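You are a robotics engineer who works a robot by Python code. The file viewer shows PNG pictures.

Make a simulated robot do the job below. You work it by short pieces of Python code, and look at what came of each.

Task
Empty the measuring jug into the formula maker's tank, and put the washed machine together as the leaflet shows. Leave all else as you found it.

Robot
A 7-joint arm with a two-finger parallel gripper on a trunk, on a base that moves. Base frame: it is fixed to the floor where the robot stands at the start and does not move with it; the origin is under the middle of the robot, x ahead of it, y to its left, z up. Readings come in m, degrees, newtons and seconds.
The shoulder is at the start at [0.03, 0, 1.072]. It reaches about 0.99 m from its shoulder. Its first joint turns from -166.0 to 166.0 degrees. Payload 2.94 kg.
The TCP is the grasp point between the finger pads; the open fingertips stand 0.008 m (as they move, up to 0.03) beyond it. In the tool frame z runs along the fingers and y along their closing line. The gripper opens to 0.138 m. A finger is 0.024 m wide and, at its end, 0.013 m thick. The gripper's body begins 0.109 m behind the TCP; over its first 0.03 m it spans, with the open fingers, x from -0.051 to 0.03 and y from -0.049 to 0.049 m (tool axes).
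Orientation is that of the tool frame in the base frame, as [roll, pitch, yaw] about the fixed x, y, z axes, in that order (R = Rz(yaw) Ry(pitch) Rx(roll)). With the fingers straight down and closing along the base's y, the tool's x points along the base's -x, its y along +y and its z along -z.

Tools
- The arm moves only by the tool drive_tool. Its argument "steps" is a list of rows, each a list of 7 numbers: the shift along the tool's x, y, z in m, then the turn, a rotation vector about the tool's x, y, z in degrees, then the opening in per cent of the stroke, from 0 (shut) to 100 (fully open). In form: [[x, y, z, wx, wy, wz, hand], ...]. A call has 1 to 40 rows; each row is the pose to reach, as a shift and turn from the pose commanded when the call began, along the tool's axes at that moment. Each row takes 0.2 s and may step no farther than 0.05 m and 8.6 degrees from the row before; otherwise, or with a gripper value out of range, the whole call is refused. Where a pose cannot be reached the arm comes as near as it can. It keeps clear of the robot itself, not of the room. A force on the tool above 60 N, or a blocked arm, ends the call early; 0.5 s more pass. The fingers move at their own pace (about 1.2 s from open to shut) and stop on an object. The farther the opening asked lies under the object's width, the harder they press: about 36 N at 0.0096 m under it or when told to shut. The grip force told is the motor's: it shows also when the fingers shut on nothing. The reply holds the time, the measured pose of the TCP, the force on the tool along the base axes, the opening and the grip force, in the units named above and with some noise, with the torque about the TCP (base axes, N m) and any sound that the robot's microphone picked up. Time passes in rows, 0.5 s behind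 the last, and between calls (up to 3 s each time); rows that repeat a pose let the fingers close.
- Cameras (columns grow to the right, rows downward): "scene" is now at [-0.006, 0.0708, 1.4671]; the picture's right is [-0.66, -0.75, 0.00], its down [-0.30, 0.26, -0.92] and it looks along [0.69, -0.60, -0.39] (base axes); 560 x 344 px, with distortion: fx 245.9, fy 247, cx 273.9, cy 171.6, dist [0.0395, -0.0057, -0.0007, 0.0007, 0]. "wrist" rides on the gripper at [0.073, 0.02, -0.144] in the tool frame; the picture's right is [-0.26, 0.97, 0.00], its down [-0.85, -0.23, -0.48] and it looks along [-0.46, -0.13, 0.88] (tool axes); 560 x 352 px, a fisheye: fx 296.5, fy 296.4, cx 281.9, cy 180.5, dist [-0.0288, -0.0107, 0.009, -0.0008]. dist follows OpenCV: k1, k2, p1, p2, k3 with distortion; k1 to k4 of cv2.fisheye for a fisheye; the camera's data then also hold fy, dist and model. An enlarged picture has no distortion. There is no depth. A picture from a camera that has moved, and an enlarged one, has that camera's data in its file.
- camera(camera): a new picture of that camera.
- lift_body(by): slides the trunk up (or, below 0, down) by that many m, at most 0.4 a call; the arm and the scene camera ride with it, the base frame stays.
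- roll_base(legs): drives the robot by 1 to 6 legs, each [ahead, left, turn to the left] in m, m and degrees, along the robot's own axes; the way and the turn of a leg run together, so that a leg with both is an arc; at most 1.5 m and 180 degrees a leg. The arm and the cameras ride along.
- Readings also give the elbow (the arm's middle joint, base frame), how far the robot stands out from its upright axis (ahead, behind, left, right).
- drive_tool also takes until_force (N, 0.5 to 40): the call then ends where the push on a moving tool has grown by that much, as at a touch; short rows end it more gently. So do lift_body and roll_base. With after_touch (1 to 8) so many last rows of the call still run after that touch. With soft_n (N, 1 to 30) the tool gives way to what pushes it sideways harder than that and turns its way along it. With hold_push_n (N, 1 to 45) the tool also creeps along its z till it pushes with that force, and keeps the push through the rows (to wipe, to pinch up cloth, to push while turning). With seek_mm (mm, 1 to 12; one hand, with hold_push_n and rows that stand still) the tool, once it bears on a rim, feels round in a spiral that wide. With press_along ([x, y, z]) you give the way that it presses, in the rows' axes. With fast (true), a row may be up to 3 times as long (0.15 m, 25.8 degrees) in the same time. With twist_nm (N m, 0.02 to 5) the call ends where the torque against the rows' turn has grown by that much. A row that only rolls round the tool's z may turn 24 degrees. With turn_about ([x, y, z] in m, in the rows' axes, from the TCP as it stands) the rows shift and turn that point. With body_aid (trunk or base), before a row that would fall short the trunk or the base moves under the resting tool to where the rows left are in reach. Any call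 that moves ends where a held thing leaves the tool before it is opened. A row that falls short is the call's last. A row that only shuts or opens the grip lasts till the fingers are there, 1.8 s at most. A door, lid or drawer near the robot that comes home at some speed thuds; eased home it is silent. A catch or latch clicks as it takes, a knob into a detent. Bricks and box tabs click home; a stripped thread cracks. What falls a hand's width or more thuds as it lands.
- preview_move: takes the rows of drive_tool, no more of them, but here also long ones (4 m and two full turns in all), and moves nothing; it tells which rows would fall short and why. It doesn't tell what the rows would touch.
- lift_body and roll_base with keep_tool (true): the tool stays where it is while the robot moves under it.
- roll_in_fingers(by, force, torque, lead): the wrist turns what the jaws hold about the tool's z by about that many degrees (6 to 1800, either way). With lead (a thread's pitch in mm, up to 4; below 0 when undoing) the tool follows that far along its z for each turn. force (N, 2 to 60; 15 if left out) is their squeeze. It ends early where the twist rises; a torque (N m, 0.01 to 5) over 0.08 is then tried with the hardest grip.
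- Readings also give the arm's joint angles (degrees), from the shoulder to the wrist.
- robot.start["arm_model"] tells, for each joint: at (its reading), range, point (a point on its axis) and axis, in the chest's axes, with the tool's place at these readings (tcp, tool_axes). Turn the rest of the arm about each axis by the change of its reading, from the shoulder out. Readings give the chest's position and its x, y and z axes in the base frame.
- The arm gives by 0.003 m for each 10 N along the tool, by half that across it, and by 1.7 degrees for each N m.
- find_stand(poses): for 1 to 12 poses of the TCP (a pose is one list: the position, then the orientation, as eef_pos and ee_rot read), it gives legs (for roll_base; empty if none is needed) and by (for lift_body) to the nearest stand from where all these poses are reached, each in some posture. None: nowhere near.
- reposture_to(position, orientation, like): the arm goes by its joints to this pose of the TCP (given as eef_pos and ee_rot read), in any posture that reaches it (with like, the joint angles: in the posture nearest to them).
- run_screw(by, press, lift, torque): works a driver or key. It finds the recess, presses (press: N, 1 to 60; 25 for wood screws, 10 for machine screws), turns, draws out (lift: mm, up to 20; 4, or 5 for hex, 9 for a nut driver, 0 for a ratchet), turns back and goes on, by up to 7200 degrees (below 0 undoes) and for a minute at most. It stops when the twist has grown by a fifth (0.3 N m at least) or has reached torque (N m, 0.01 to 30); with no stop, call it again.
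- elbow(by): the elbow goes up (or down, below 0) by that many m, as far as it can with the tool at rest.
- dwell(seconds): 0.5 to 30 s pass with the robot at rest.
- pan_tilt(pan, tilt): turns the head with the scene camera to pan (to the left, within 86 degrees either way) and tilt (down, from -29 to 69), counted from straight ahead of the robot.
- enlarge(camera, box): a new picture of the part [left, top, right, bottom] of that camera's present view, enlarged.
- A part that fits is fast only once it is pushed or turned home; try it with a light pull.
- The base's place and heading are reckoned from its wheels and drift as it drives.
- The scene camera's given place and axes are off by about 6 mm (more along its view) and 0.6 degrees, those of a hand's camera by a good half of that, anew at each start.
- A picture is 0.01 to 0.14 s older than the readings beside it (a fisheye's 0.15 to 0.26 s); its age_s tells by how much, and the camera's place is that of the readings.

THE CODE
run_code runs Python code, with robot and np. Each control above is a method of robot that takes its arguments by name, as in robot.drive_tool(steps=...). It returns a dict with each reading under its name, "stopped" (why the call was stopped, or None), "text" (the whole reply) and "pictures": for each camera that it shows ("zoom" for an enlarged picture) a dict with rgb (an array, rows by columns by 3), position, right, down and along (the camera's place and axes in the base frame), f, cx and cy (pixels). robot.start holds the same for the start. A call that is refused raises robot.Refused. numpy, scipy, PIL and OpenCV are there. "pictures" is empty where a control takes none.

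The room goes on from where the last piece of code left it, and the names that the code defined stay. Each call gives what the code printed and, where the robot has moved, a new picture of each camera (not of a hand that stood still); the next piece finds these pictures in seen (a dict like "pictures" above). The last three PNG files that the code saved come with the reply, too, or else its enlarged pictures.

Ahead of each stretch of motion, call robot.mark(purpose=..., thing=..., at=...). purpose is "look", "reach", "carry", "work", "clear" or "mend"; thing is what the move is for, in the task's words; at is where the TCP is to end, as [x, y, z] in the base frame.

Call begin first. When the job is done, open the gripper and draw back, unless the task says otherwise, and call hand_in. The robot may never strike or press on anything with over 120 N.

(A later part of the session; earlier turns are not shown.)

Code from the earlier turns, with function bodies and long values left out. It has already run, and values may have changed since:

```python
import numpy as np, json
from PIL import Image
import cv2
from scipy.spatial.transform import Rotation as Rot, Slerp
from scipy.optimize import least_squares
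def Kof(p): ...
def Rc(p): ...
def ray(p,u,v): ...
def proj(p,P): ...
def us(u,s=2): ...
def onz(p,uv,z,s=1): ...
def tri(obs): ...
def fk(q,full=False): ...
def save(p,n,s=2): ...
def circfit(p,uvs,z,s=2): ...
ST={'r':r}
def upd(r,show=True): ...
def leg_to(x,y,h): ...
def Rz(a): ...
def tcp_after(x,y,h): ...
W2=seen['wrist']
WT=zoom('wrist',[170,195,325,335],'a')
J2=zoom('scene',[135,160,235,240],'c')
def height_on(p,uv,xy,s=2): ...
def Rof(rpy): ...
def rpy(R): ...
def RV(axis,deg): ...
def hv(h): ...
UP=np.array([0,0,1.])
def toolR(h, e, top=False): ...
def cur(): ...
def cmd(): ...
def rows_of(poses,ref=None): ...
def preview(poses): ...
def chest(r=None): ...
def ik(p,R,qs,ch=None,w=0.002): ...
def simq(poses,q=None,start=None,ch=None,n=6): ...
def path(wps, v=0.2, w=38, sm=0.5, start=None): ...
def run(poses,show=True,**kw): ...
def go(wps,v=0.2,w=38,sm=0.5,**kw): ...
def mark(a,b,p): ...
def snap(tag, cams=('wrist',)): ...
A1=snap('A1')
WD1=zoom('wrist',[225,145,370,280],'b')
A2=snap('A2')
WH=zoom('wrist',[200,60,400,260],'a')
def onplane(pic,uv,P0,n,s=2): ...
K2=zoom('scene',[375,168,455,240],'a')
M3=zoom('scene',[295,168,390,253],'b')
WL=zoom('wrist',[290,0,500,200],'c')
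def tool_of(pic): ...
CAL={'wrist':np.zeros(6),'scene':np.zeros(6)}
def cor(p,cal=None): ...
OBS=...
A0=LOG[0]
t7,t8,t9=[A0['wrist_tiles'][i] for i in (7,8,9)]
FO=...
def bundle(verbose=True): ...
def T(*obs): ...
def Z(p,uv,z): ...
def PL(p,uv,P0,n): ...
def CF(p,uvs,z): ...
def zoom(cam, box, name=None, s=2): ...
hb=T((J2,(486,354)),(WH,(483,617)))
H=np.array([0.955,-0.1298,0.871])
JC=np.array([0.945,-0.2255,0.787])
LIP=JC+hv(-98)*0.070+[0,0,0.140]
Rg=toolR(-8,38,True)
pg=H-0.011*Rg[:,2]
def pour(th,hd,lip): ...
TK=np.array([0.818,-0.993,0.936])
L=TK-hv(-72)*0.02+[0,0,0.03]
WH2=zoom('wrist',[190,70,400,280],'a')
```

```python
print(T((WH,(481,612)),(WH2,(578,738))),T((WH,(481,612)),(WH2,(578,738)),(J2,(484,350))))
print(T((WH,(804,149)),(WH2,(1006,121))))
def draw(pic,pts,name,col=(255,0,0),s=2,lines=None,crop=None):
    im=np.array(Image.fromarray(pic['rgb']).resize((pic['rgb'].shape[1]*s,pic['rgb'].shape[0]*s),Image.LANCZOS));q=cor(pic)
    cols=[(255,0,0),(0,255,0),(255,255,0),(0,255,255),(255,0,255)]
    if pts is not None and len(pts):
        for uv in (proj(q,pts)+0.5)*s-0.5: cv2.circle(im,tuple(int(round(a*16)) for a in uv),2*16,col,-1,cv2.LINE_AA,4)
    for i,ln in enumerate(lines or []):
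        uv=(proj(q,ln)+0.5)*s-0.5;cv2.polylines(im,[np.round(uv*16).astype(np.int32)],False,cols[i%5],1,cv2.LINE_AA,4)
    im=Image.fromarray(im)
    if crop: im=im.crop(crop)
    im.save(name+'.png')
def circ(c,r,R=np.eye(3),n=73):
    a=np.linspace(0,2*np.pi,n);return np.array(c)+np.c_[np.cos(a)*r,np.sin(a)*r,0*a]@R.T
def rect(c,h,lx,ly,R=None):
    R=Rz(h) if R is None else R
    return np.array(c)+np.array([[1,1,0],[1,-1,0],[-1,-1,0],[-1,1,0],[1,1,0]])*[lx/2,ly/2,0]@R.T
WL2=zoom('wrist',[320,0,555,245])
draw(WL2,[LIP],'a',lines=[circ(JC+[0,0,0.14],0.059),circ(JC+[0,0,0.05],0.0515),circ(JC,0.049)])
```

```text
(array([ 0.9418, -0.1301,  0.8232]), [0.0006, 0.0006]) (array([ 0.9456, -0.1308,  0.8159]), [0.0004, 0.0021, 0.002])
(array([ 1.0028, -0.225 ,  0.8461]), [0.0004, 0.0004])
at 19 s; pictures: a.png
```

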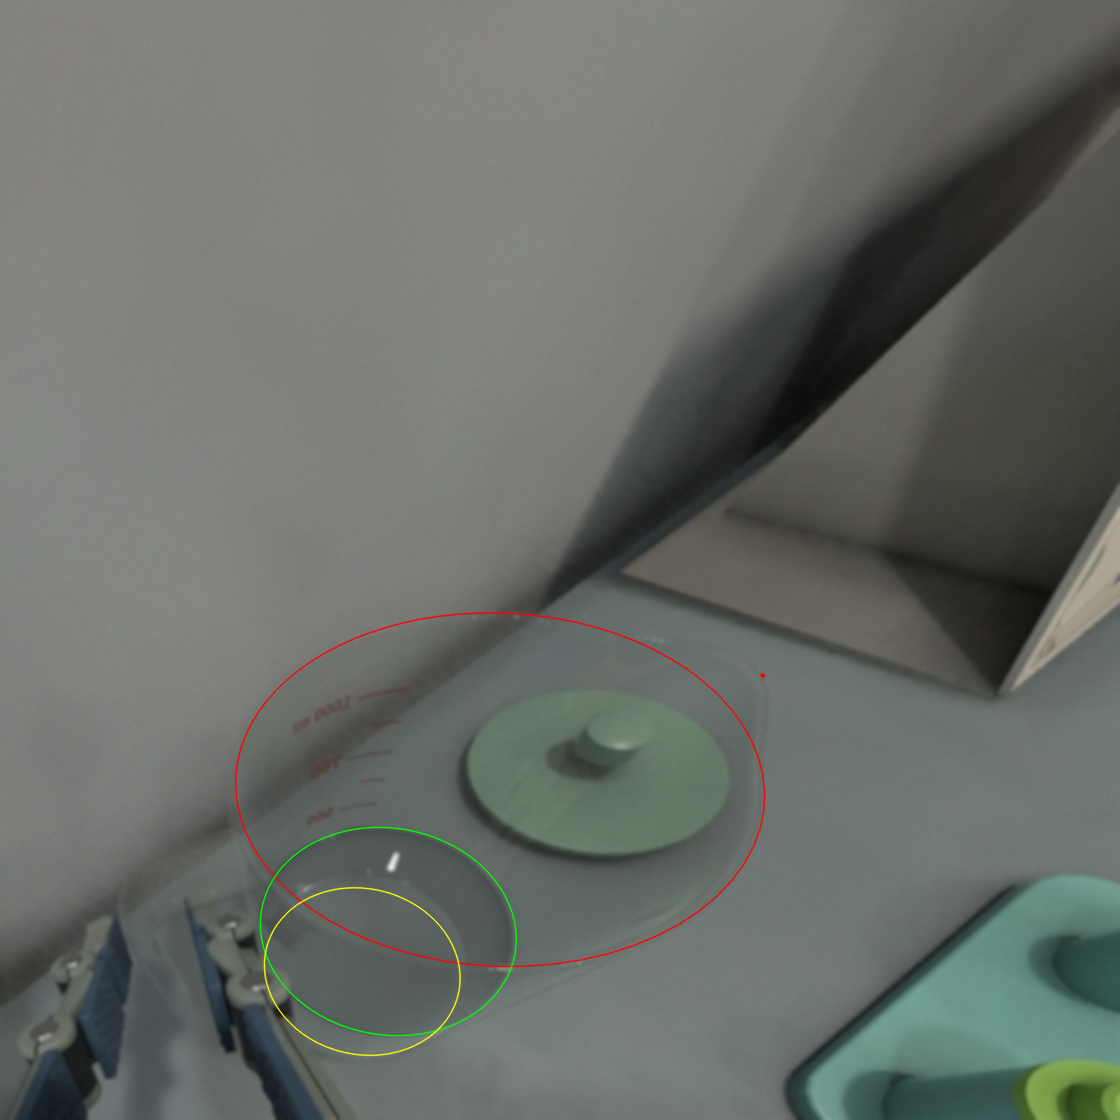

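```python
def grip(g,n=1,**kw):
    p,R=cmd();return run([(p,R,g)]*n,**kw)
grip(0,2)
mark('carry','measuring jug',pg+[-0.01,0,0.06])
go([(pg+[0,0.001,0.02],Rg,0,0.04),(pg+[-0.01,0,0.06],Rg,0,0.08)],sm=0.4)
WL3=zoom('wrist',[250,0,555,245])
def held(pic,P,p0,R0):
    p,R=tool_of(pic);return p+(np.array(P)-p0)@R0@R.T
p0,R0=tool_of(WL2)
draw(WL3,held(WL3,[LIP],p0,R0),'a',lines=[held(WL3,c,p0,R0) for c in [circ(JC+[0,0,0.14],0.059),circ(JC+[0,0,0.05],0.0515),circ(JC,0.049)]])
```

```text
t 19.6 pos [ 0.9467 -0.129   0.8773] rot [178.8, -52.1, -7.1] F [1.3, 1.6, 1.9] T [-0.41, 0.05, 0.06] open 0.0097 grip 35.3
  q [-31.2, 62.6, -11.2, 61.6, -57.6, 36.7, -84.3] elbow [0.4894, -0.2904, 1.2083] base [0.2363, -0.5412, 16.8] chest z 1.0728 stopped None
  >> mean force: [0.1, 0.34, 1.08]
  >> joints allow a turn about the tool's z of: [320.0, -90.0]
  rows 2 off mm [ 0.3 -1.4 -0.5] deg [-0.74 -0.   -0.05]
t 22.3 pos [ 0.9381 -0.1295  0.9379] rot [-179.5, -51.8, -8.6] F [-0.7, 0.0, -5.1] T [0.47, -0.01, 0.03] open 0.0097 grip 36.0
  q [-30.7, 55.5, -9.2, 64.5, -55.7, 39.0, -88.3] elbow [0.4774, -0.3068, 1.2502] base [0.2363, -0.5413, 16.8] chest z 1.0728 stopped None
  >> joints allow a turn about the tool's z of: [320.0, -90.0]
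  rows 8 off mm [ 1.7 -0.9  0.1] deg [ 0.33  0.15 -0.21]
at 22 s; pictures: scene, wrist, a.png
```

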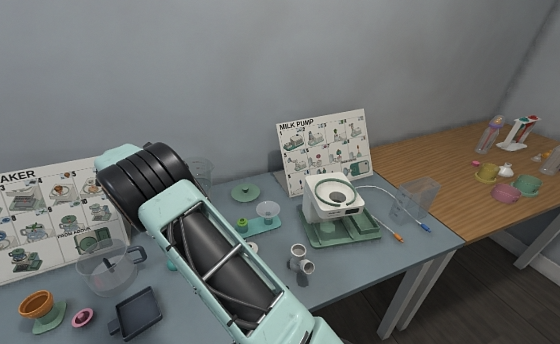

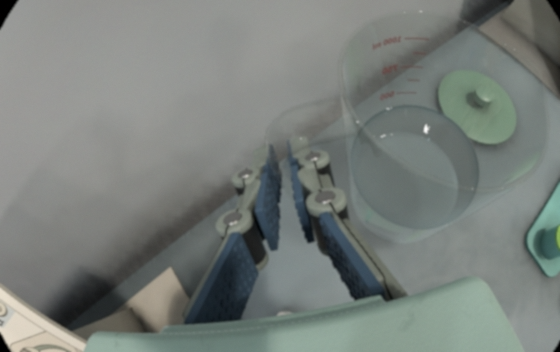

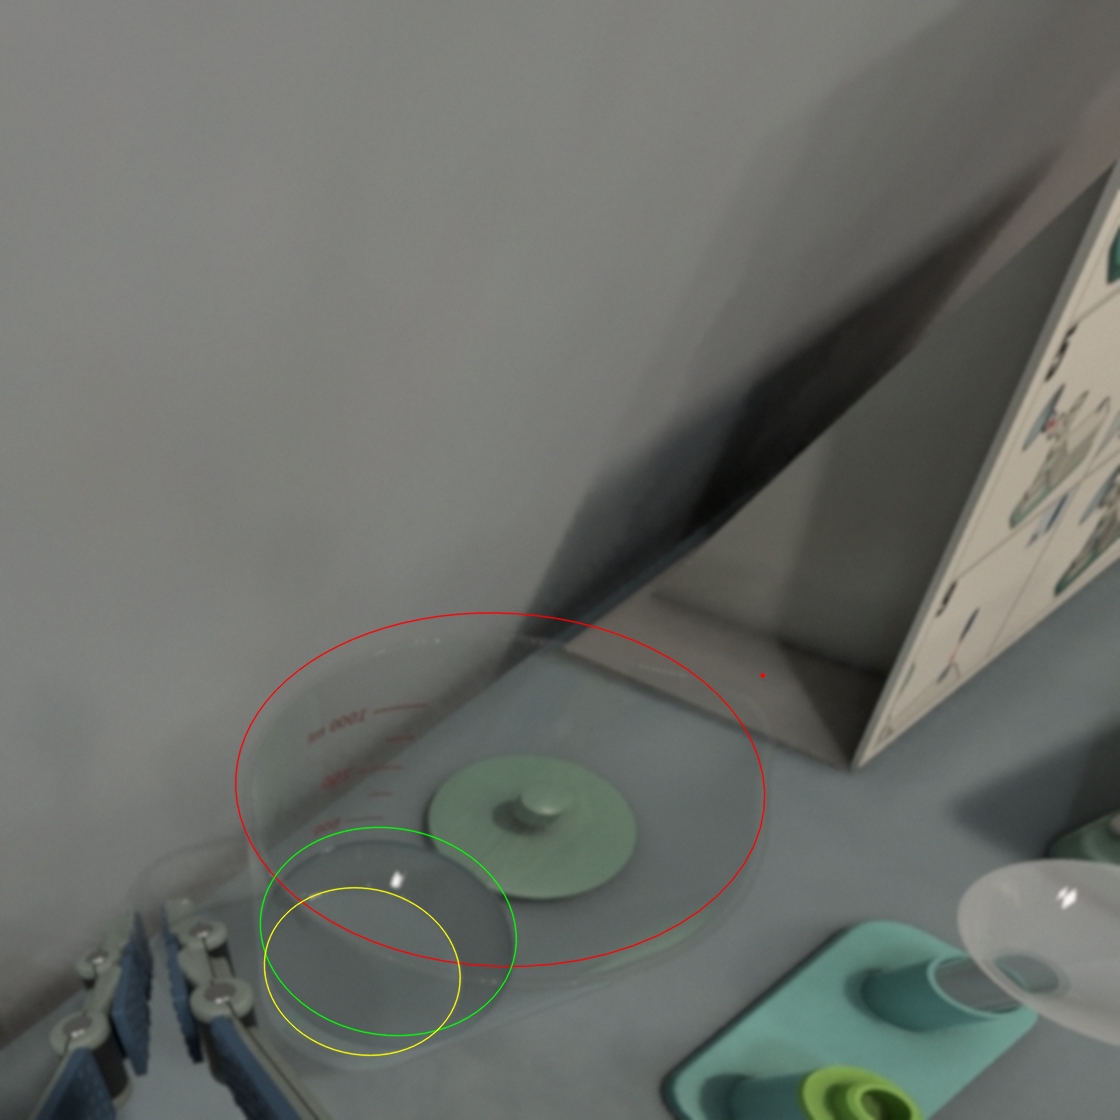

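```python
# jug sag in the grip, fitted from the scale marks
def fitsag(x):
    Q=Rot.from_rotvec(np.radians(x)).as_matrix();out=[x*0.3]
    for P,a,b in [(np.array([1.0,-0.24,0.906]),(411,688),(428,705)),(np.array([0.998,-0.224,0.851]),(320,816),(327,828)),(np.array([1.0,-0.205,0.904]),(293,727),(308,739))]:
        d=proj(cor(WL2),H+Q@(P-H))[0]-proj(cor(WL2),P)[0];out.append(d*2-(np.array(b)-a))
    return np.concatenate(out)
s=least_squares(fitsag,np.zeros(3));print(s.x,s.fun)
LIP0=LIP.copy();LIP=H+Rot.from_rotvec(np.radians(s.x)).as_matrix()@(LIP0-H);print(LIP0,LIP)
hd=-86
L=TK-hv(-72)*0.022+hv(18)*0.003
def lipz(th): return np.interp(th,[0,30,48,75,105],[0.2,0.075,0.042,0.024,0.02])
def PP(th): return pour(th,hd,L+UP*lipz(th))
wps=[((0.88,-0.24,1.07),Rg,0),((0.81,-0.5,1.11),Rz(6)@Rg,0),(np.r_[PP(30)[0][:2]+[0,0.06],1.10],pour(10,hd,L)[1],0),PP(35)]
ps=path(wps,v=0.18,w=25,sm=0.7);print(len(ps))
full=ps[::5]+[PP(t) for t in (35,50,70,90,105)]
simq(full,n=4);preview(full);
```

```text
[ 2.3155 -0.4498 -3.315 ] [ 0.6947 -0.1349 -0.9945 -0.0713  0.9129  0.2436  0.0067 -0.1935 -1.4606]
[ 0.9353 -0.2948  0.927 ] [ 0.9253 -0.2955  0.9201]
29
[ 0.935 -0.132  0.941] [-31.  55.  -9.  65. -56.  39. -88.] err 0.0 0.0 elbow [ 0.47 -0.3   1.25]
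[ 0.891 -0.219  1.042] [-30.  33. -12.  88. -58.  35. -90.] err 0.0 0.0 elbow [ 0.42 -0.37  1.36]
[ 0.845 -0.371  1.09 ] [-25.  11. -17. 112. -65.  23. -94.] err 0.0 0.0 elbow [ 0.34 -0.47  1.42]
[ 0.809 -0.538  1.108] [ -40.   -4.  -56.  125.  -28.    6. -152.] err 0.0001 0.0 elbow [ 0.28 -0.55  1.43]
[ 0.802 -0.708  1.101] [ -62.  -42.  -86.  116.  -41.   21. -172.] err 0.0 0.0 elbow [ 0.25 -0.77  1.34]
[ 0.8   -0.794  1.072] [ -65.  -79.  -78.  100.  -54.   47. -172.] err 0.0 0.0 elbow [ 0.25 -0.89  1.15]
[ 0.8   -0.81   1.064] [ -66.  -84.  -76.   97.  -53.   50. -172.] err 0.0016 0.6 elbow [ 0.25 -0.89  1.12]
[ 0.802 -0.831  1.078] [ -68.  -84.  -77.   88.  -39.   54. -172.] err 0.0078 2.9 elbow [ 0.26 -0.89  1.12]
[ 0.805 -0.874  1.107] [ -72.  -84.  -80.   72.  -21.   63. -172.] err 0.0117 4.1 elbow [ 0.29 -0.89  1.12]
[ 0.809 -0.929  1.126] [ -80.  -84.  -88.   49.   -0.   76. -172.] err 0.0121 4.2 elbow [ 0.34 -0.89  1.11]
[ 0.812 -0.974  1.129] [ -91.  -84. -113.   25.   33.   91. -172.] err 0.0081 2.5 elbow [ 0.4  -0.87  1.1 ]
every row is in reach
at 22 s; pictures: scene, wrist
```

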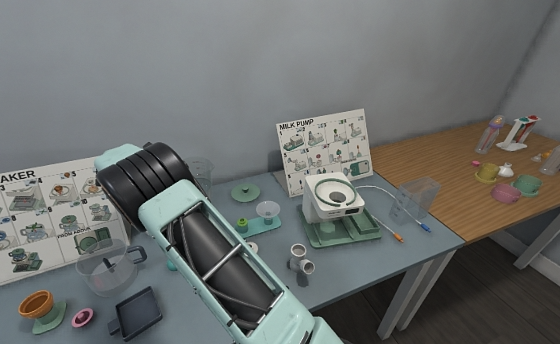

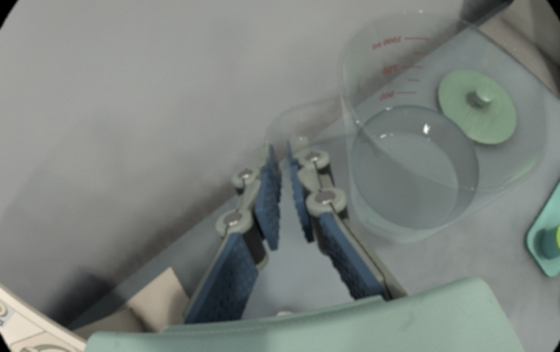

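```python
for zm,tl in [(1.085,0),(1.085,4),(1.085,8)]:
    wps=[((0.88,-0.24,1.06),Rg,0),((0.81,-0.5,zm),Rz(6)@RV(hv(82),-tl)@Rg,0),(np.r_[PP(30)[0][:2]+[0,0.06],1.09],pour(15,hd,L)[1],0),PP(35)]
    ps=path(wps,v=0.18,w=25,sm=0.7)
    full=ps[10::3]+[PP(t) for t in (35,70,105)]
    print(zm,tl);simq(full,n=5);rr=preview(ps+[PP(t) for t in (50,70,90,105)])
print(rr.keys())
```

```text
1.085 0
[ 0.84  -0.387  1.074] [-27.  11. -23. 116. -72.  19. -89.] err 0.0 0.0 elbow [ 0.34 -0.47  1.42]
[ 0.815 -0.49   1.083] [-20.   2. -29. 125. -75.   7. -98.] err 0.0 0.0 elbow [ 0.3  -0.52  1.43]
[ 0.806 -0.595  1.087] [ -17.    1.  -48.  125. -102.  -16.  -81.] err 0.001 0.3 elbow [ 0.3  -0.54  1.43]
[ 0.802 -0.701  1.089] [  1.  13. -55. 116. -98. -47. -88.] err 0.0 0.0 elbow [ 0.37 -0.53  1.42]
[ 0.8   -0.773  1.078] [ 21.  28. -52. 105. -94. -71. -85.] err 0.0 0.0 elbow [ 0.45 -0.57  1.38]
[ 0.8   -0.807  1.065] [ 32.  36. -48.  97. -91. -83. -79.] err 0.0 0.0 elbow [ 0.48 -0.62  1.35]
[ 0.8   -0.81   1.064] [ 33.  37. -47.  96. -91. -84. -79.] err 0.0 0.0 elbow [ 0.48 -0.62  1.35]
[ 0.805 -0.874  1.107] [  54.   52.  -35.   69.  -81. -106.  -44.] err 0.0 0.0 elbow [ 0.49 -0.73  1.27]
[ 0.812 -0.974  1.129] [  74.   77.  -18.   24.  -65. -107.    3.] err 0.0 0.0 elbow [ 0.45 -0.84  1.12]
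every row is in reach
1.085 4
[ 0.84  -0.387  1.074] [-32.  11. -27. 117. -82.  19. -77.] err 0.0 0.0 elbow [ 0.34 -0.47  1.42]
[ 0.815 -0.49   1.083] [ -23.    1.  -32.  128. -117.    9.  -55.] err 0.0 0.0 elbow [ 0.3  -0.52  1.43]
[ 0.806 -0.595  1.087] [ -65.  -14.  -88.  127. -148.   -0.  -43.] err 0.0004 0.0 elbow [ 0.28 -0.63  1.42]
[ 0.802 -0.701  1.089] [ -64.  -27. -100.  117. -155.  -16.  -49.] err 0.0 0.0 elbow [ 0.27 -0.71  1.39]
[ 0.8   -0.773  1.078] [ -68.  -38. -110.  105. -158.  -31.  -49.] err 0.0 0.0 elbow [ 0.27 -0.77  1.35]
[ 0.8   -0.807  1.065] [ -70.  -46. -114.   97. -157.  -39.  -47.] err 0.0 0.0 elbow [ 0.28 -0.81  1.31]
[ 0.8   -0.81   1.064] [ -70.  -47. -114.   96. -157.  -40.  -47.] err 0.0 0.0 elbow [ 0.28 -0.81  1.31]
[ 0.805 -0.874  1.107] [ -77.  -62. -119.   69. -150.  -67.  -26.] err 0.0 0.0 elbow [ 0.31 -0.86  1.23]
[ 0.812 -0.974  1.129] [ -92.  -83. -119.   24. -141.  -92.    7.] err 0.0 0.0 elbow [ 0.41 -0.86  1.1 ]
every row is in reach
1.085 8
[ 0.84  -0.387  1.074] [-34.  12. -29. 119. -93.  19. -66.] err 0.0 0.0 elbow [ 0.34 -0.46  1.42]
[ 0.815 -0.49   1.083] [ -23.    2.  -31.  131. -140.   13.  -32.] err 0.0 0.0 elbow [ 0.3  -0.52  1.43]
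[ 0.806 -0.595  1.087] [ -65.  -17.  -87.  129. -164.    4.  -28.] err 0.0004 0.0 elbow [ 0.28 -0.64  1.42]
[ 0.802 -0.701  1.089] [ -63.  -30.  -97.  118. -164.  -14.  -42.] err 0.0 0.0 elbow [ 0.26 -0.72  1.38]
[ 0.8   -0.773  1.078] [ -66.  -41. -107.  105. -164.  -30.  -44.] err 0.0 0.0 elbow [ 0.26 -0.78  1.34]
[ 0.8   -0.807  1.065] [ -68.  -49. -111.   97. -163.  -38.  -43.] err 0.0 0.0 elbow [ 0.27 -0.81  1.3 ]
[ 0.8   -0.81   1.064] [ -69.  -49. -111.   96. -163.  -39.  -42.] err 0.0 0.0 elbow [ 0.27 -0.82  1.3 ]
[ 0.805 -0.874  1.107] [ -76.  -64. -115.   69. -155.  -66.  -24.] err 0.0 0.0 elbow [ 0.31 -0.86  1.22]
[ 0.812 -0.974  1.129] [ -92.  -84. -115.   24. -145.  -91.    8.] err 0.0 0.0 elbow [ 0.4  -0.86  1.1 ]
every row is in reach
dict_keys(['stopped', 'text', 'every row is in reach', 'pictures'])
at 22 s; pictures: scene, wrist
```

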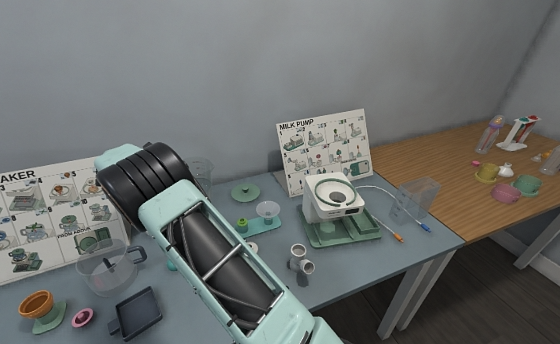

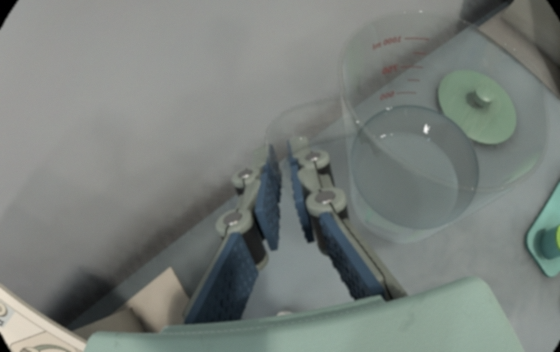

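```python
CARRY=[((0.88,-0.24,1.06),Rg,0),((0.81,-0.5,1.088),Rz(6)@Rg,0),(np.r_[PP(30)[0][:2]+[0,0.06],1.092],pour(9,hd,L)[1],0)]
ps=path(CARRY+[PP(33)],v=0.16,w=22,sm=0.7);print(len(ps))
mark('carry','measuring jug',PP(33)[0])
run(ps)
WL4=zoom('wrist',[330,0,560,230])
def jugpts(pic):
    p,R=tool_of(pic);Q=R@Rg.T;Sg=Rot.from_rotvec(np.radians([2.3,-0.45,-3.3])).as_matrix()
    f=lambda P:p+(H+(np.array(P)-H)@Sg.T-pg)@Q.T
    return f([LIP0]),[f(circ(JC+[0,0,0.14],0.059)),f(circ(JC,0.049))]
lp,ls=jugpts(WL4);print(lp)
draw(WL4,lp,'a',lines=ls+[rect(TK,-72,0.128,0.056)])
preview([PP(t) for t in (40,50,60,70,80,90,100,108)]);
```

```text
31
t 29.7 pos [ 0.8    -0.8083  1.0628] rot [-133.9, -41.6, -30.7] F [-0.8, 0.5, -6.0] T [0.27, 0.04, 0.0] open 0.0097 grip 35.7
  q [-65.9, -83.3, -76.1, 97.4, -53.7, 49.9, -172.9] elbow [0.2517, -0.8912, 1.1198] base [0.2363, -0.5413, 16.8] chest z 1.0698 stopped None
  >> joints allow a turn about the tool's z of: [360.0, 0.0]
  rows 31 off mm [-0.3 -0.7  1.2] deg [-0.39 -0.04 -0.1 ]
[[ 0.814  -0.9726  1.0074]]
would fall short: row 1, 2, 3, 4, 5, 6, 7, 8 (row 1: joint 2, 7 at its end (1 is at the shoulder); short by 0.006 m and 4.0 degrees; another posture of the arm reaches the last pose; with body_aid the robot looks for a place from which the rows are in reach)
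at 30 s; pictures: scene, wrist, a.png
```

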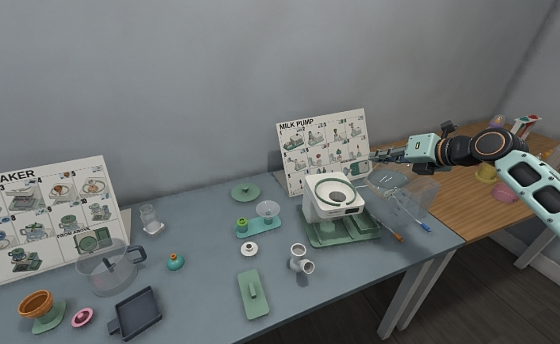

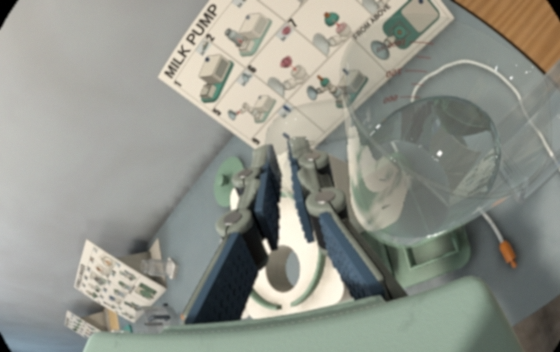

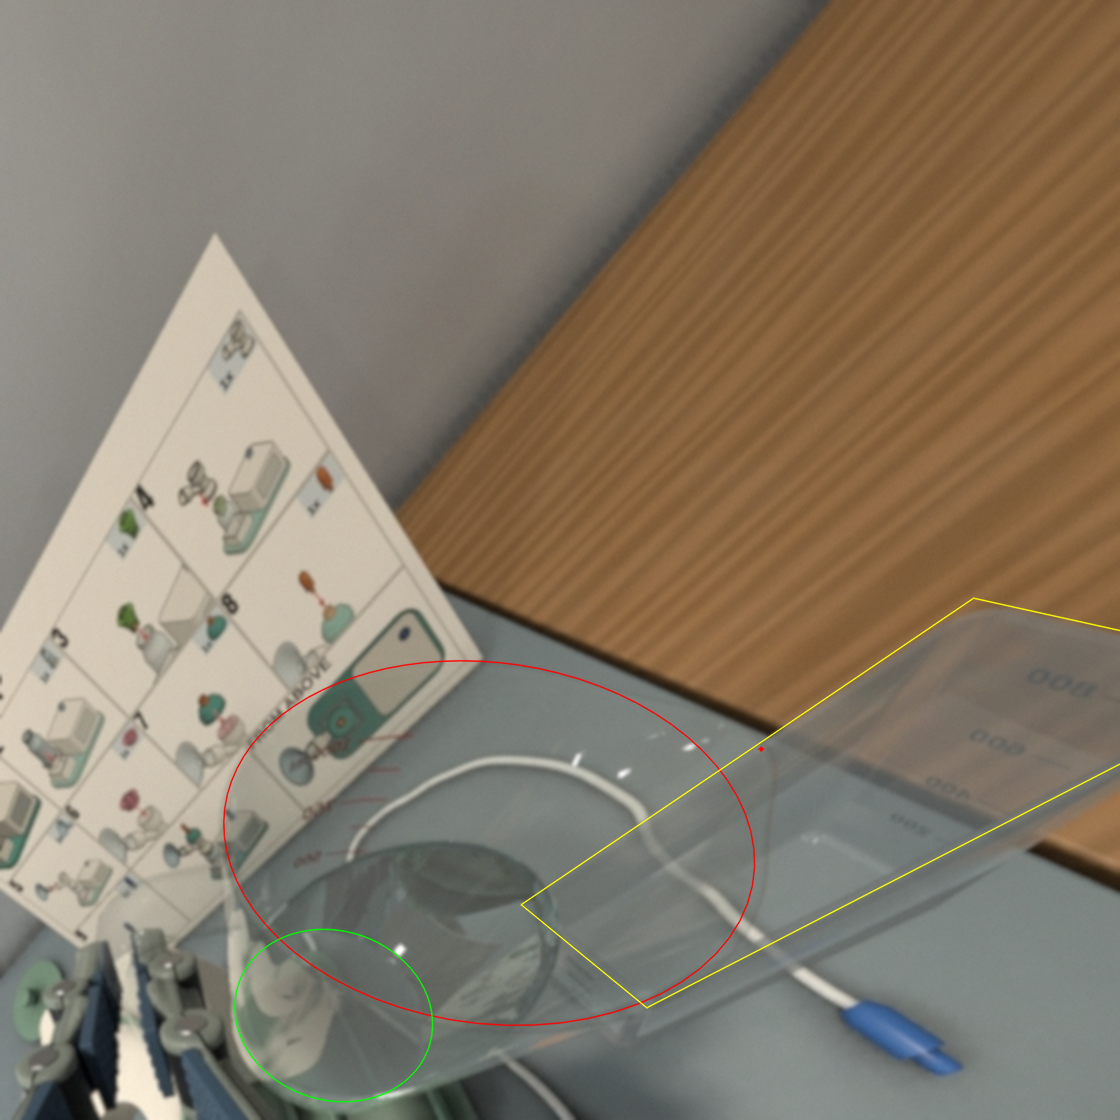

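```python
A3=snap('A3')
K3=zoom('scene',[355,150,455,240],'a')
WL5=zoom('wrist',[420,40,560,200],'b')
WM3=zoom('wrist',[225,200,375,325],'c')
c,C=chest()
for dz in (-0.1,-0.18):
    ch=(c+UP*dz,C);print(dz)
    simq([PP(t) for t in (33,50,70,90,105)],ch=ch)
```

```text
-0.1
[ 0.8   -0.808  1.062] [ -69.  -76.  -69.   89.  -48.   58. -170.] err 0.0 0.0 elbow [ 0.27 -0.88  1.07]
[ 0.802 -0.831  1.078] [ -72.  -81.  -67.   78.  -39.   64. -169.] err 0.0 0.0 elbow [ 0.29 -0.89  1.04]
[ 0.805 -0.874  1.107] [ -78.  -84.  -65.   62.  -30.   72. -165.] err 0.0 0.0 elbow [ 0.32 -0.89  1.02]
[ 0.809 -0.929  1.126] [ -85.  -84.  -68.   41.  -16.   81. -161.] err 0.0 0.0 elbow [ 0.37 -0.88  1.02]
[ 0.812 -0.974  1.129] [ -97.  -83.  -67.   11.  -11.   94. -156.] err 0.0018 0.3 elbow [ 0.44 -0.85  1.03]
-0.18
[ 0.8   -0.808  1.062] [ -72.  -69.  -65.   79.  -44.   65. -170.] err 0.0 0.0 elbow [ 0.29 -0.87  1.03]
[ 0.802 -0.831  1.078] [ -76.  -73.  -64.   68.  -36.   70. -167.] err 0.0 0.0 elbow [ 0.31 -0.87  1.01]
[ 0.805 -0.874  1.107] [ -83.  -76.  -63.   50.  -28.   78. -162.] err 0.0 0.0 elbow [ 0.35 -0.87  0.99]
[ 0.809 -0.929  1.126] [ -96.  -75.  -61.   18.  -22.   92. -157.] err 0.0 0.0 elbow [ 0.42 -0.84  1.  ]
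[ 0.812 -0.974  1.129] [ -97.  -77.  -60.   11.  -17.   91. -149.] err 0.0113 1.9 elbow [ 0.43 -0.84  0.99]
at 30 s; pictures: a.png, b.png, c.png
```

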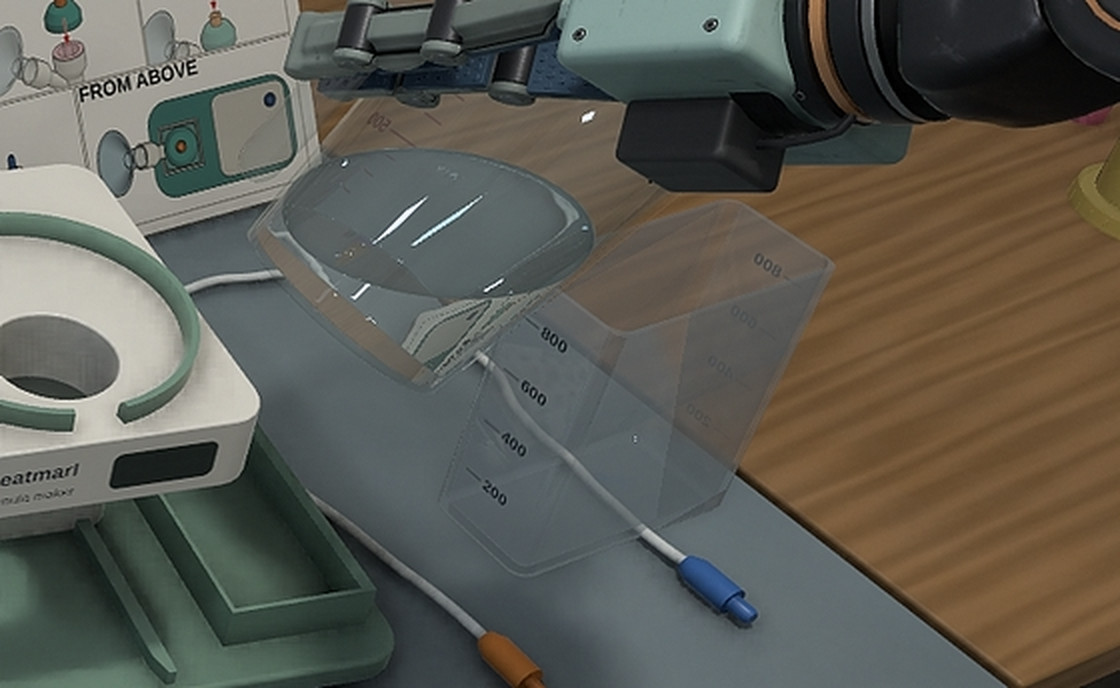

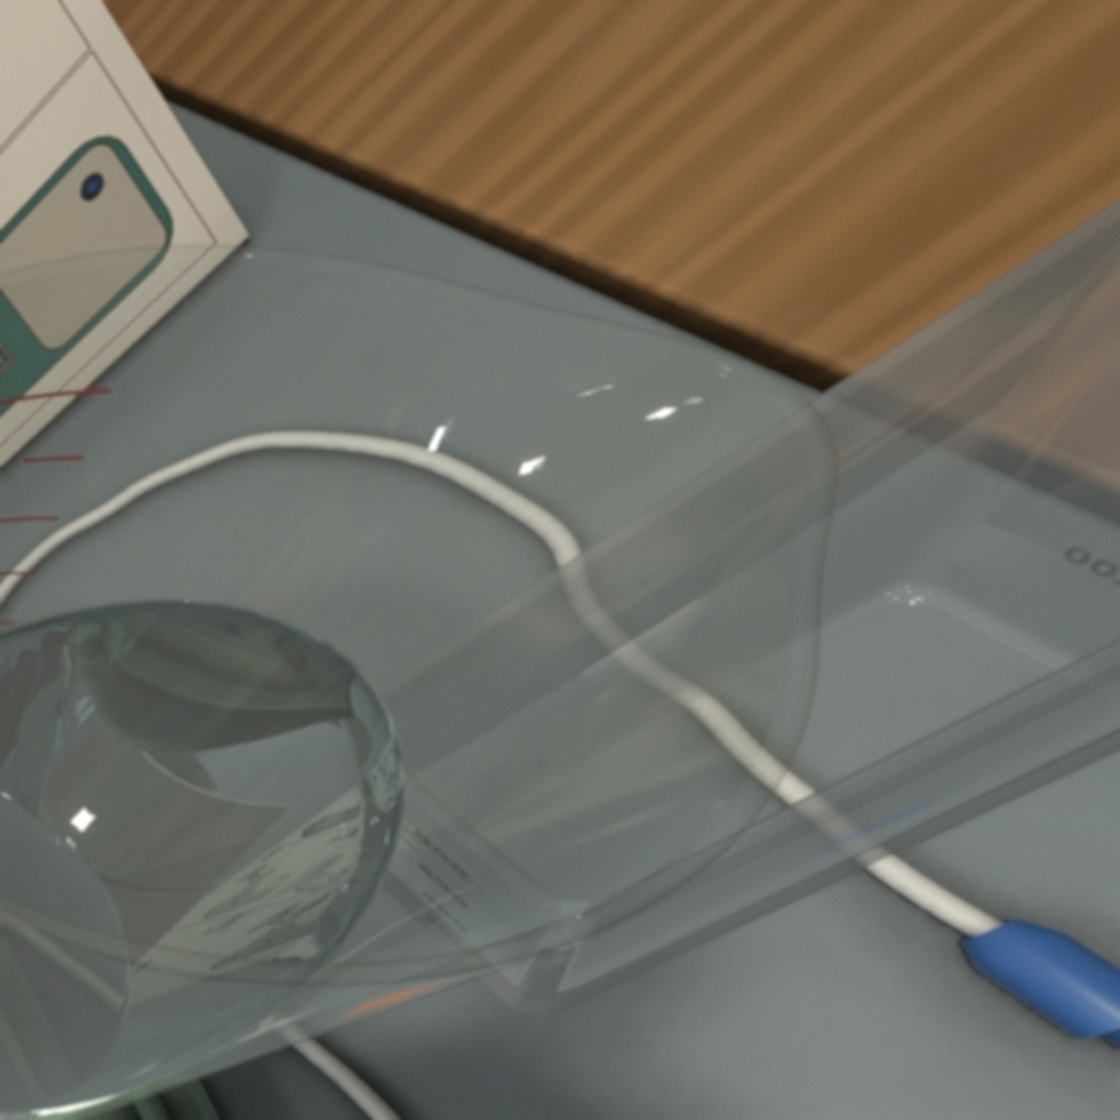

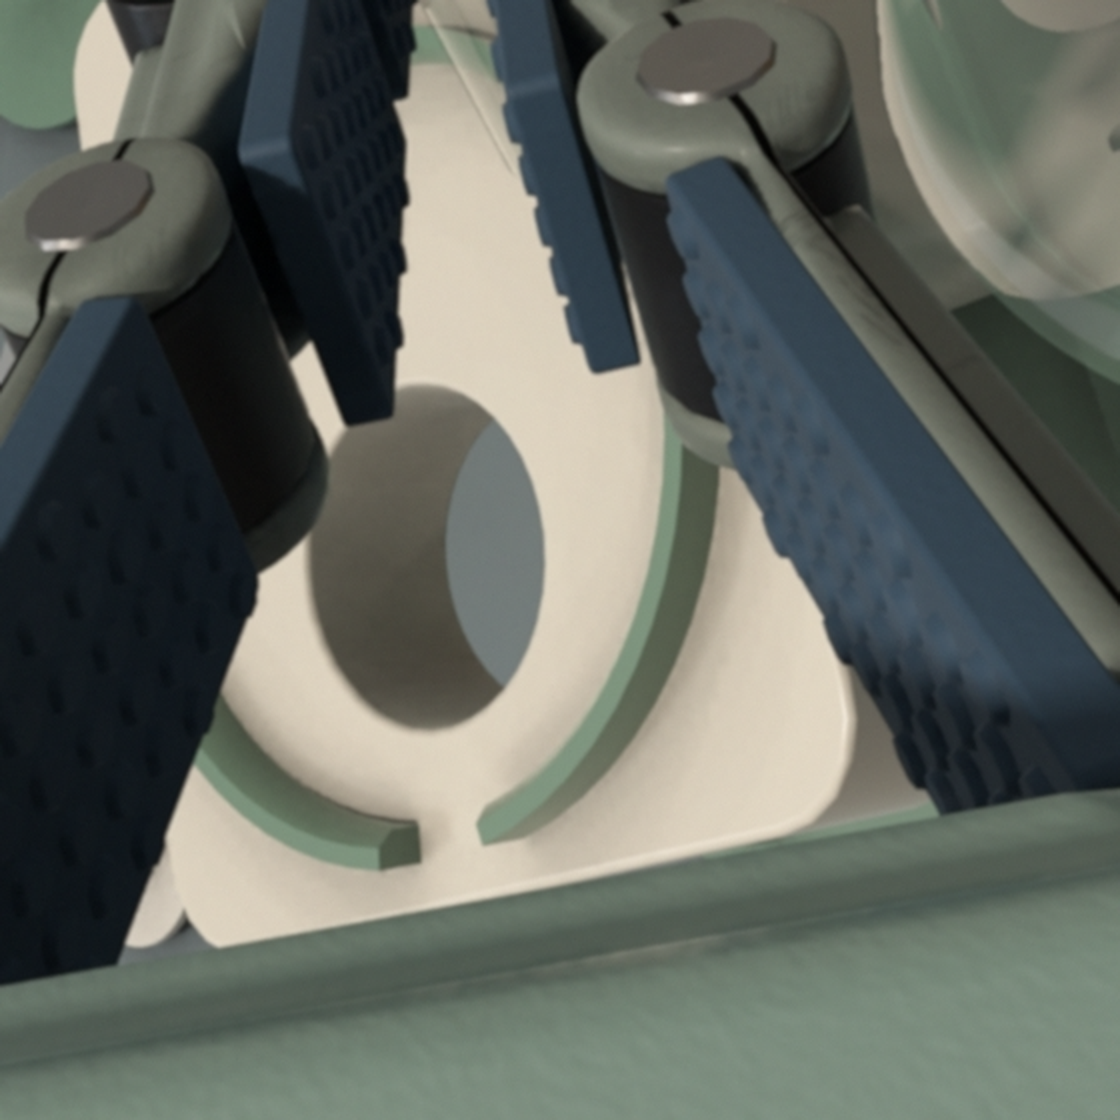

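```python
OBS['nR'].append((WM3,(481,845)));OBS['nL'].append((WM3,(380,869)));OBS['nLb']=[(WM3,(420,862)),(M3,(543,313))]
OBS['dot']=[(K3,(269,100)),(WL5,(92,186))];OBS['lc']=[(K2,(170,64)),(WL5,(249,236))];OBS['f8']=[(K2,(723,163)),(WL4,(1060,683)),(WT,(165,845))];OBS['bplug'].append((WL4,(955,1068)))
OBS['500'].append((WH2,(1006,121)));OBS['st1'].append((WL2,(621,572)));OBS['knob'].append((WL2,(622,730)))
def bundle(verbose=True,fw=0.0006):
    names=list(OBS);X0=np.array([tri([(p,uv,2) for p,uv in OBS[n]])[0] for n in names])
    gs=sorted({f[1] for f in FO});ng=len(gs)
    F0=np.r_[0.013,0.014,0.014,0.035,0.075,0.012,0.001,0.072,[0.025]*ng,[0]*ng,[0]*ng];nf=len(F0)
    def res(x,det=False):
        cal={'wrist':x[:6],'scene':x[6:12]};F=x[12:12+nf];X=x[12+nf:].reshape(-1,3)
        out=[x[:3]/[0.0035,0.0035,0.005],x[3:6]/np.radians(0.35),x[6:9]/[0.006,0.006,0.01],x[9:12]/np.radians(0.6),F[8+ng:8+2*ng]/0.0005,F[8+2*ng:]/0.03,[(F[8+ng-1]-0.008)/0.001]];cache={}
        def C(p):
            if id(p) not in cache:
                q=cor(p,cal);cache[id(p)]=(q['position'],Rc(q),q['f'],np.array([q['cx'],q['cy']]))
            return cache[id(p)]
        def err(p,uv,P):
            o,R,f,c=C(p);X=(P-o)@R;return (X[:2]/X[2]-(us(uv)-c)/f)*X[2]
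        for n,P in zip(names,X):
            es=[err(p,uv,P) for p,uv in OBS[n]];out+=[e/0.0007 for e in es]
            if det: print(n,P,np.round([np.linalg.norm(e)*1000 for e in es],1))
        es=[]
        for pic,g,sg,k,uv in FO:
            p,R=tool_of(pic);i=gs.index(g);zt=F[8+i];xp,y1,y2,d1,d2,w,dl,d3=F[:8]
            a={'p1':(xp,y1,d1),'p2':(xp,y2,d2),'tt':(w,dl,0),'tb':(-w,dl,0),'rt':(w,dl,d3),'rb':(-w,dl,d3)}[k]
            es.append(err(pic,uv,p+R@[a[0],sg*(g/2+a[1]+a[2]*F[8+2*ng+i])+F[8+ng+i],zt-a[2]]))
        out+=[e/fw for e in es]
        if det: print('fing',gs,F,np.round([np.linalg.norm(e)*1000 for e in es],1))
        return np.concatenate(out)
    s=least_squares(res,np.r_[np.zeros(12),F0,X0.ravel()],x_scale=0.001,loss='soft_l1',f_scale=2)
    if verbose: res(s.x,True)
    sd=np.sqrt(np.diag(np.linalg.inv(s.jac.T@s.jac)))
    CAL['wrist']=s.x[:6];CAL['scene']=s.x[6:12]
    for k,i in (('wrist',0),('scene',6)): print(k,s.x[i:i+3]*1000,np.degrees(s.x[i+3:i+6]),'sd',sd[i:i+3]*1000,np.degrees(sd[i+3:i+6]))
    return dict(zip(names,s.x[12+nf:].reshape(-1,3)))
PTS=bundle()
for z in (0.933,0.936,0.939):
    a=np.array([Z(WL5,uv,z) for uv in [(400,690),(1110,210),(600,915),(1110,645)]]);b=np.array([Z(K2,uv,z) for uv in [(440,153),(660,84),(560,247),(790,168)]])
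    print(z,(a-TK)@hv(18),(b-TK)@hv(18))
lp=PL(WL5,(828,420),jugpts(WL5)[0][0],hv(-86));print(lp,(lp-TK)@hv(18),(lp-TK)@hv(-72))
```

```text
knob [ 1.0057 -0.3938  0.8141] [1.1 0.9 0.7 0.7]
valve [ 0.8034 -0.3872  0.8353] [0.1 0.1]
750 [ 1.0017 -0.2235  0.8776] [0.5 0.6 1.3 1.6]
500 [ 1.0009 -0.2237  0.8488] [0.8 0.2 1.  1.5 1. ]
disc [ 0.7189 -0.4082  0.8039] [0.3 1.3 0.9]
pump [ 0.6525 -0.5537  0.8562] [0.4 0.4]
nR [ 0.723  -0.7035  0.9592] [0.9 0.7 0.7 0.4]
nL [ 0.7208 -0.6832  0.9591] [0.4 0.5 0.3]
lrail [ 0.7076 -0.6384  0.799 ] [0.2 0.2]
rrail [ 0.719  -0.7491  0.8   ] [0.1 0.1]
sFL [ 0.7377 -0.7799  0.8202] [0.2 0.2]
sFR [ 0.7457 -0.8477  0.8176] [0.6 0.6]
bplug [ 0.7406 -1.0301  0.7873] [0.8 2.2 0.8]
oplug [ 0.7041 -0.9127  0.7891] [1.  1.1]
st1 [ 1.1426 -0.5173  0.784 ] [0.3 0.7 0.4]
st2 [0.9549 0.0417 0.7858] [0.8 1.6 2.1]
t8 [ 0.7994 -0.9296  0.9102] [0.3 0.2]
t2 [ 0.7984 -0.9291  0.8176] [0.2 0.2]
nLb [ 0.7205 -0.6835  0.9511] [0.2 0.2]
dot [ 1.1034 -0.9399  0.835 ] [0.2 0.2]
lc [ 1.0814 -0.9766  0.786 ] [0.2 0.2]
f8 [ 0.8408 -1.0542  0.9098] [0.3 0.3 0.4]
fing [0.0281, 0.0605, 0.138] [ 0.0137  0.0135  0.0133  0.0373  0.0777  0.0118  0.0011  0.0734  0.0298  0.0294  0.0081 -0.0002 -0.0002 -0.0003  0.0248  0.0289  0.038 ] [0.5 0.3 0.4 0.2 0.4 0.2 0.2 0.6 0.3 0.2 0.3 0.1 0.2 0.2 0.2 0.7 0.4 0.6 0.2 0.3 0.1 0.3 0.2 0.3 0.3 0.  0.2 0.3]
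wrist [-1.7457 -1.0477 -4.9463] [ 0.376  -0.0798  0.477 ] sd [0.3243 0.5621 0.5622] [0.0817 0.0343 0.0516]
scene [-1.916  -4.2018 -4.8079] [-0.199   0.044   0.2047] sd [1.7923 2.0409 1.158 ] [0.1199 0.1051 0.0539]
0.933 [ 0.0283  0.0287 -0.0248 -0.0241] [ 0.0289  0.028  -0.0256 -0.0259]
0.936 [ 0.0273  0.0277 -0.0251 -0.0245] [ 0.0263  0.0254 -0.0278 -0.0281]
0.939 [ 0.0263  0.0267 -0.0255 -0.0248] [ 0.0238  0.0229 -0.03   -0.0304]
[ 0.8142 -0.9726  1.0063] 0.002666126345810207 -0.02055740003325008
at 30 s; pictures: none, as the robot has not moved
```

```python
TK=np.array([0.8195,-0.9925,0.933]);L=TK-hv(-72)*0.022+hv(18)*0.003
def PP(th): return pour(th,np.interp(th,[0,65,105],[-86,-86,-97]),L+UP*lipz(th))
c,C=chest()
simq([PP(t) for t in (33,50,70,90,105)],ch=(c-UP*0.12,C))
mark('work','measuring jug',PP(33)[0])
r=upd(robot.lift_body(by=-0.12,keep_tool=True));print(cur()[0]-ST['cmd'][0])
preview([PP(t) for t in (36,40,45,50,55,60,65,70,75,80,85,90,95,100,105)]);
```

```text
[ 0.802 -0.807  1.059] [ -70.  -74.  -68.   87.  -47.   59. -170.] err 0.0 0.0 elbow [ 0.27 -0.88  1.06]
[ 0.803 -0.831  1.075] [ -73.  -79.  -67.   76.  -39.   65. -168.] err 0.0 0.0 elbow [ 0.29 -0.89  1.03]
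[ 0.809 -0.874  1.104] [ -78.  -82.  -65.   61.  -30.   71. -163.] err 0.0 0.0 elbow [ 0.32 -0.89  1.01]
[ 0.815 -0.928  1.123] [ -79.  -84.  -68.   53.  -18.   68. -157.] err 0.0 0.0 elbow [ 0.33 -0.89  1.  ]
[ 0.813 -0.973  1.126] [ -77.  -84.  -76.   52.   -1.   63. -156.] err 0.0 0.0 elbow [ 0.32 -0.89  1.  ]
t 32.0 pos [ 0.8011 -0.8092  1.0624] rot [-133.4, -41.4, -31.0] F [-0.2, -0.2, -4.8] T [0.27, 0.04, -0.02] open 0.0097 grip 36.5
  q [-69.5, -74.8, -67.4, 87.0, -47.7, 59.7, -169.9] elbow [0.2747, -0.8798, 1.0626] base [0.2363, -0.5413, 16.8] chest z 0.9537 stopped None
[ 0.0008 -0.0016  0.0008]
every row is in reach
at 32 s; pictures: scene, wrist
```

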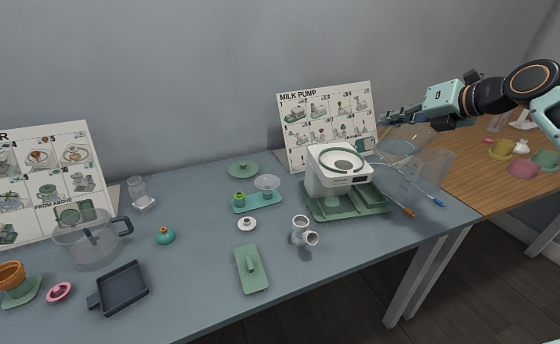

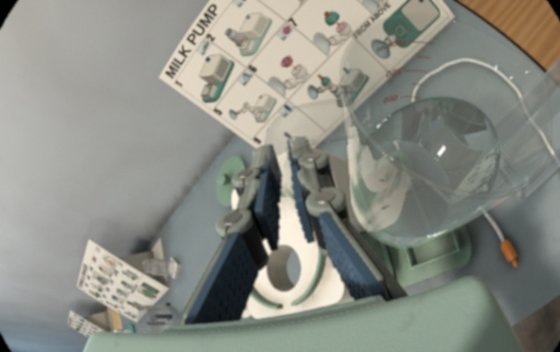

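```python
mark('work','measuring jug',PP(105)[0])
ths=np.r_[34,36,38.5,41,43,45,np.arange(46.2,60.1,1.15)]
run([PP(t) for t in ths])
K4=zoom('scene',[370,90,490,215],'a')
WL6=zoom('wrist',[400,20,560,220],'b')
```

```text
t 37.0 pos [ 0.8055 -0.851   1.0919] rot [-109.7, -23.5, -44.0] F [-0.4, -0.1, -4.6] T [0.12, 0.07, -0.01] open 0.0097 grip 35.8
  q [-75.6, -81.5, -65.1, 69.0, -34.8, 68.9, -166.1] elbow [0.3091, -0.8872, 1.0244] base [0.2363, -0.5413, 16.8] chest z 0.9537 stopped None
  >> joints allow a turn about the tool's z of: [360.0, 0.0]
  rows 19 off mm [ 0.7 -0.7  0.4] deg [-0.29 -0.13 -0.11]
at 38 s; pictures: scene, wrist, a.png, b.png
```

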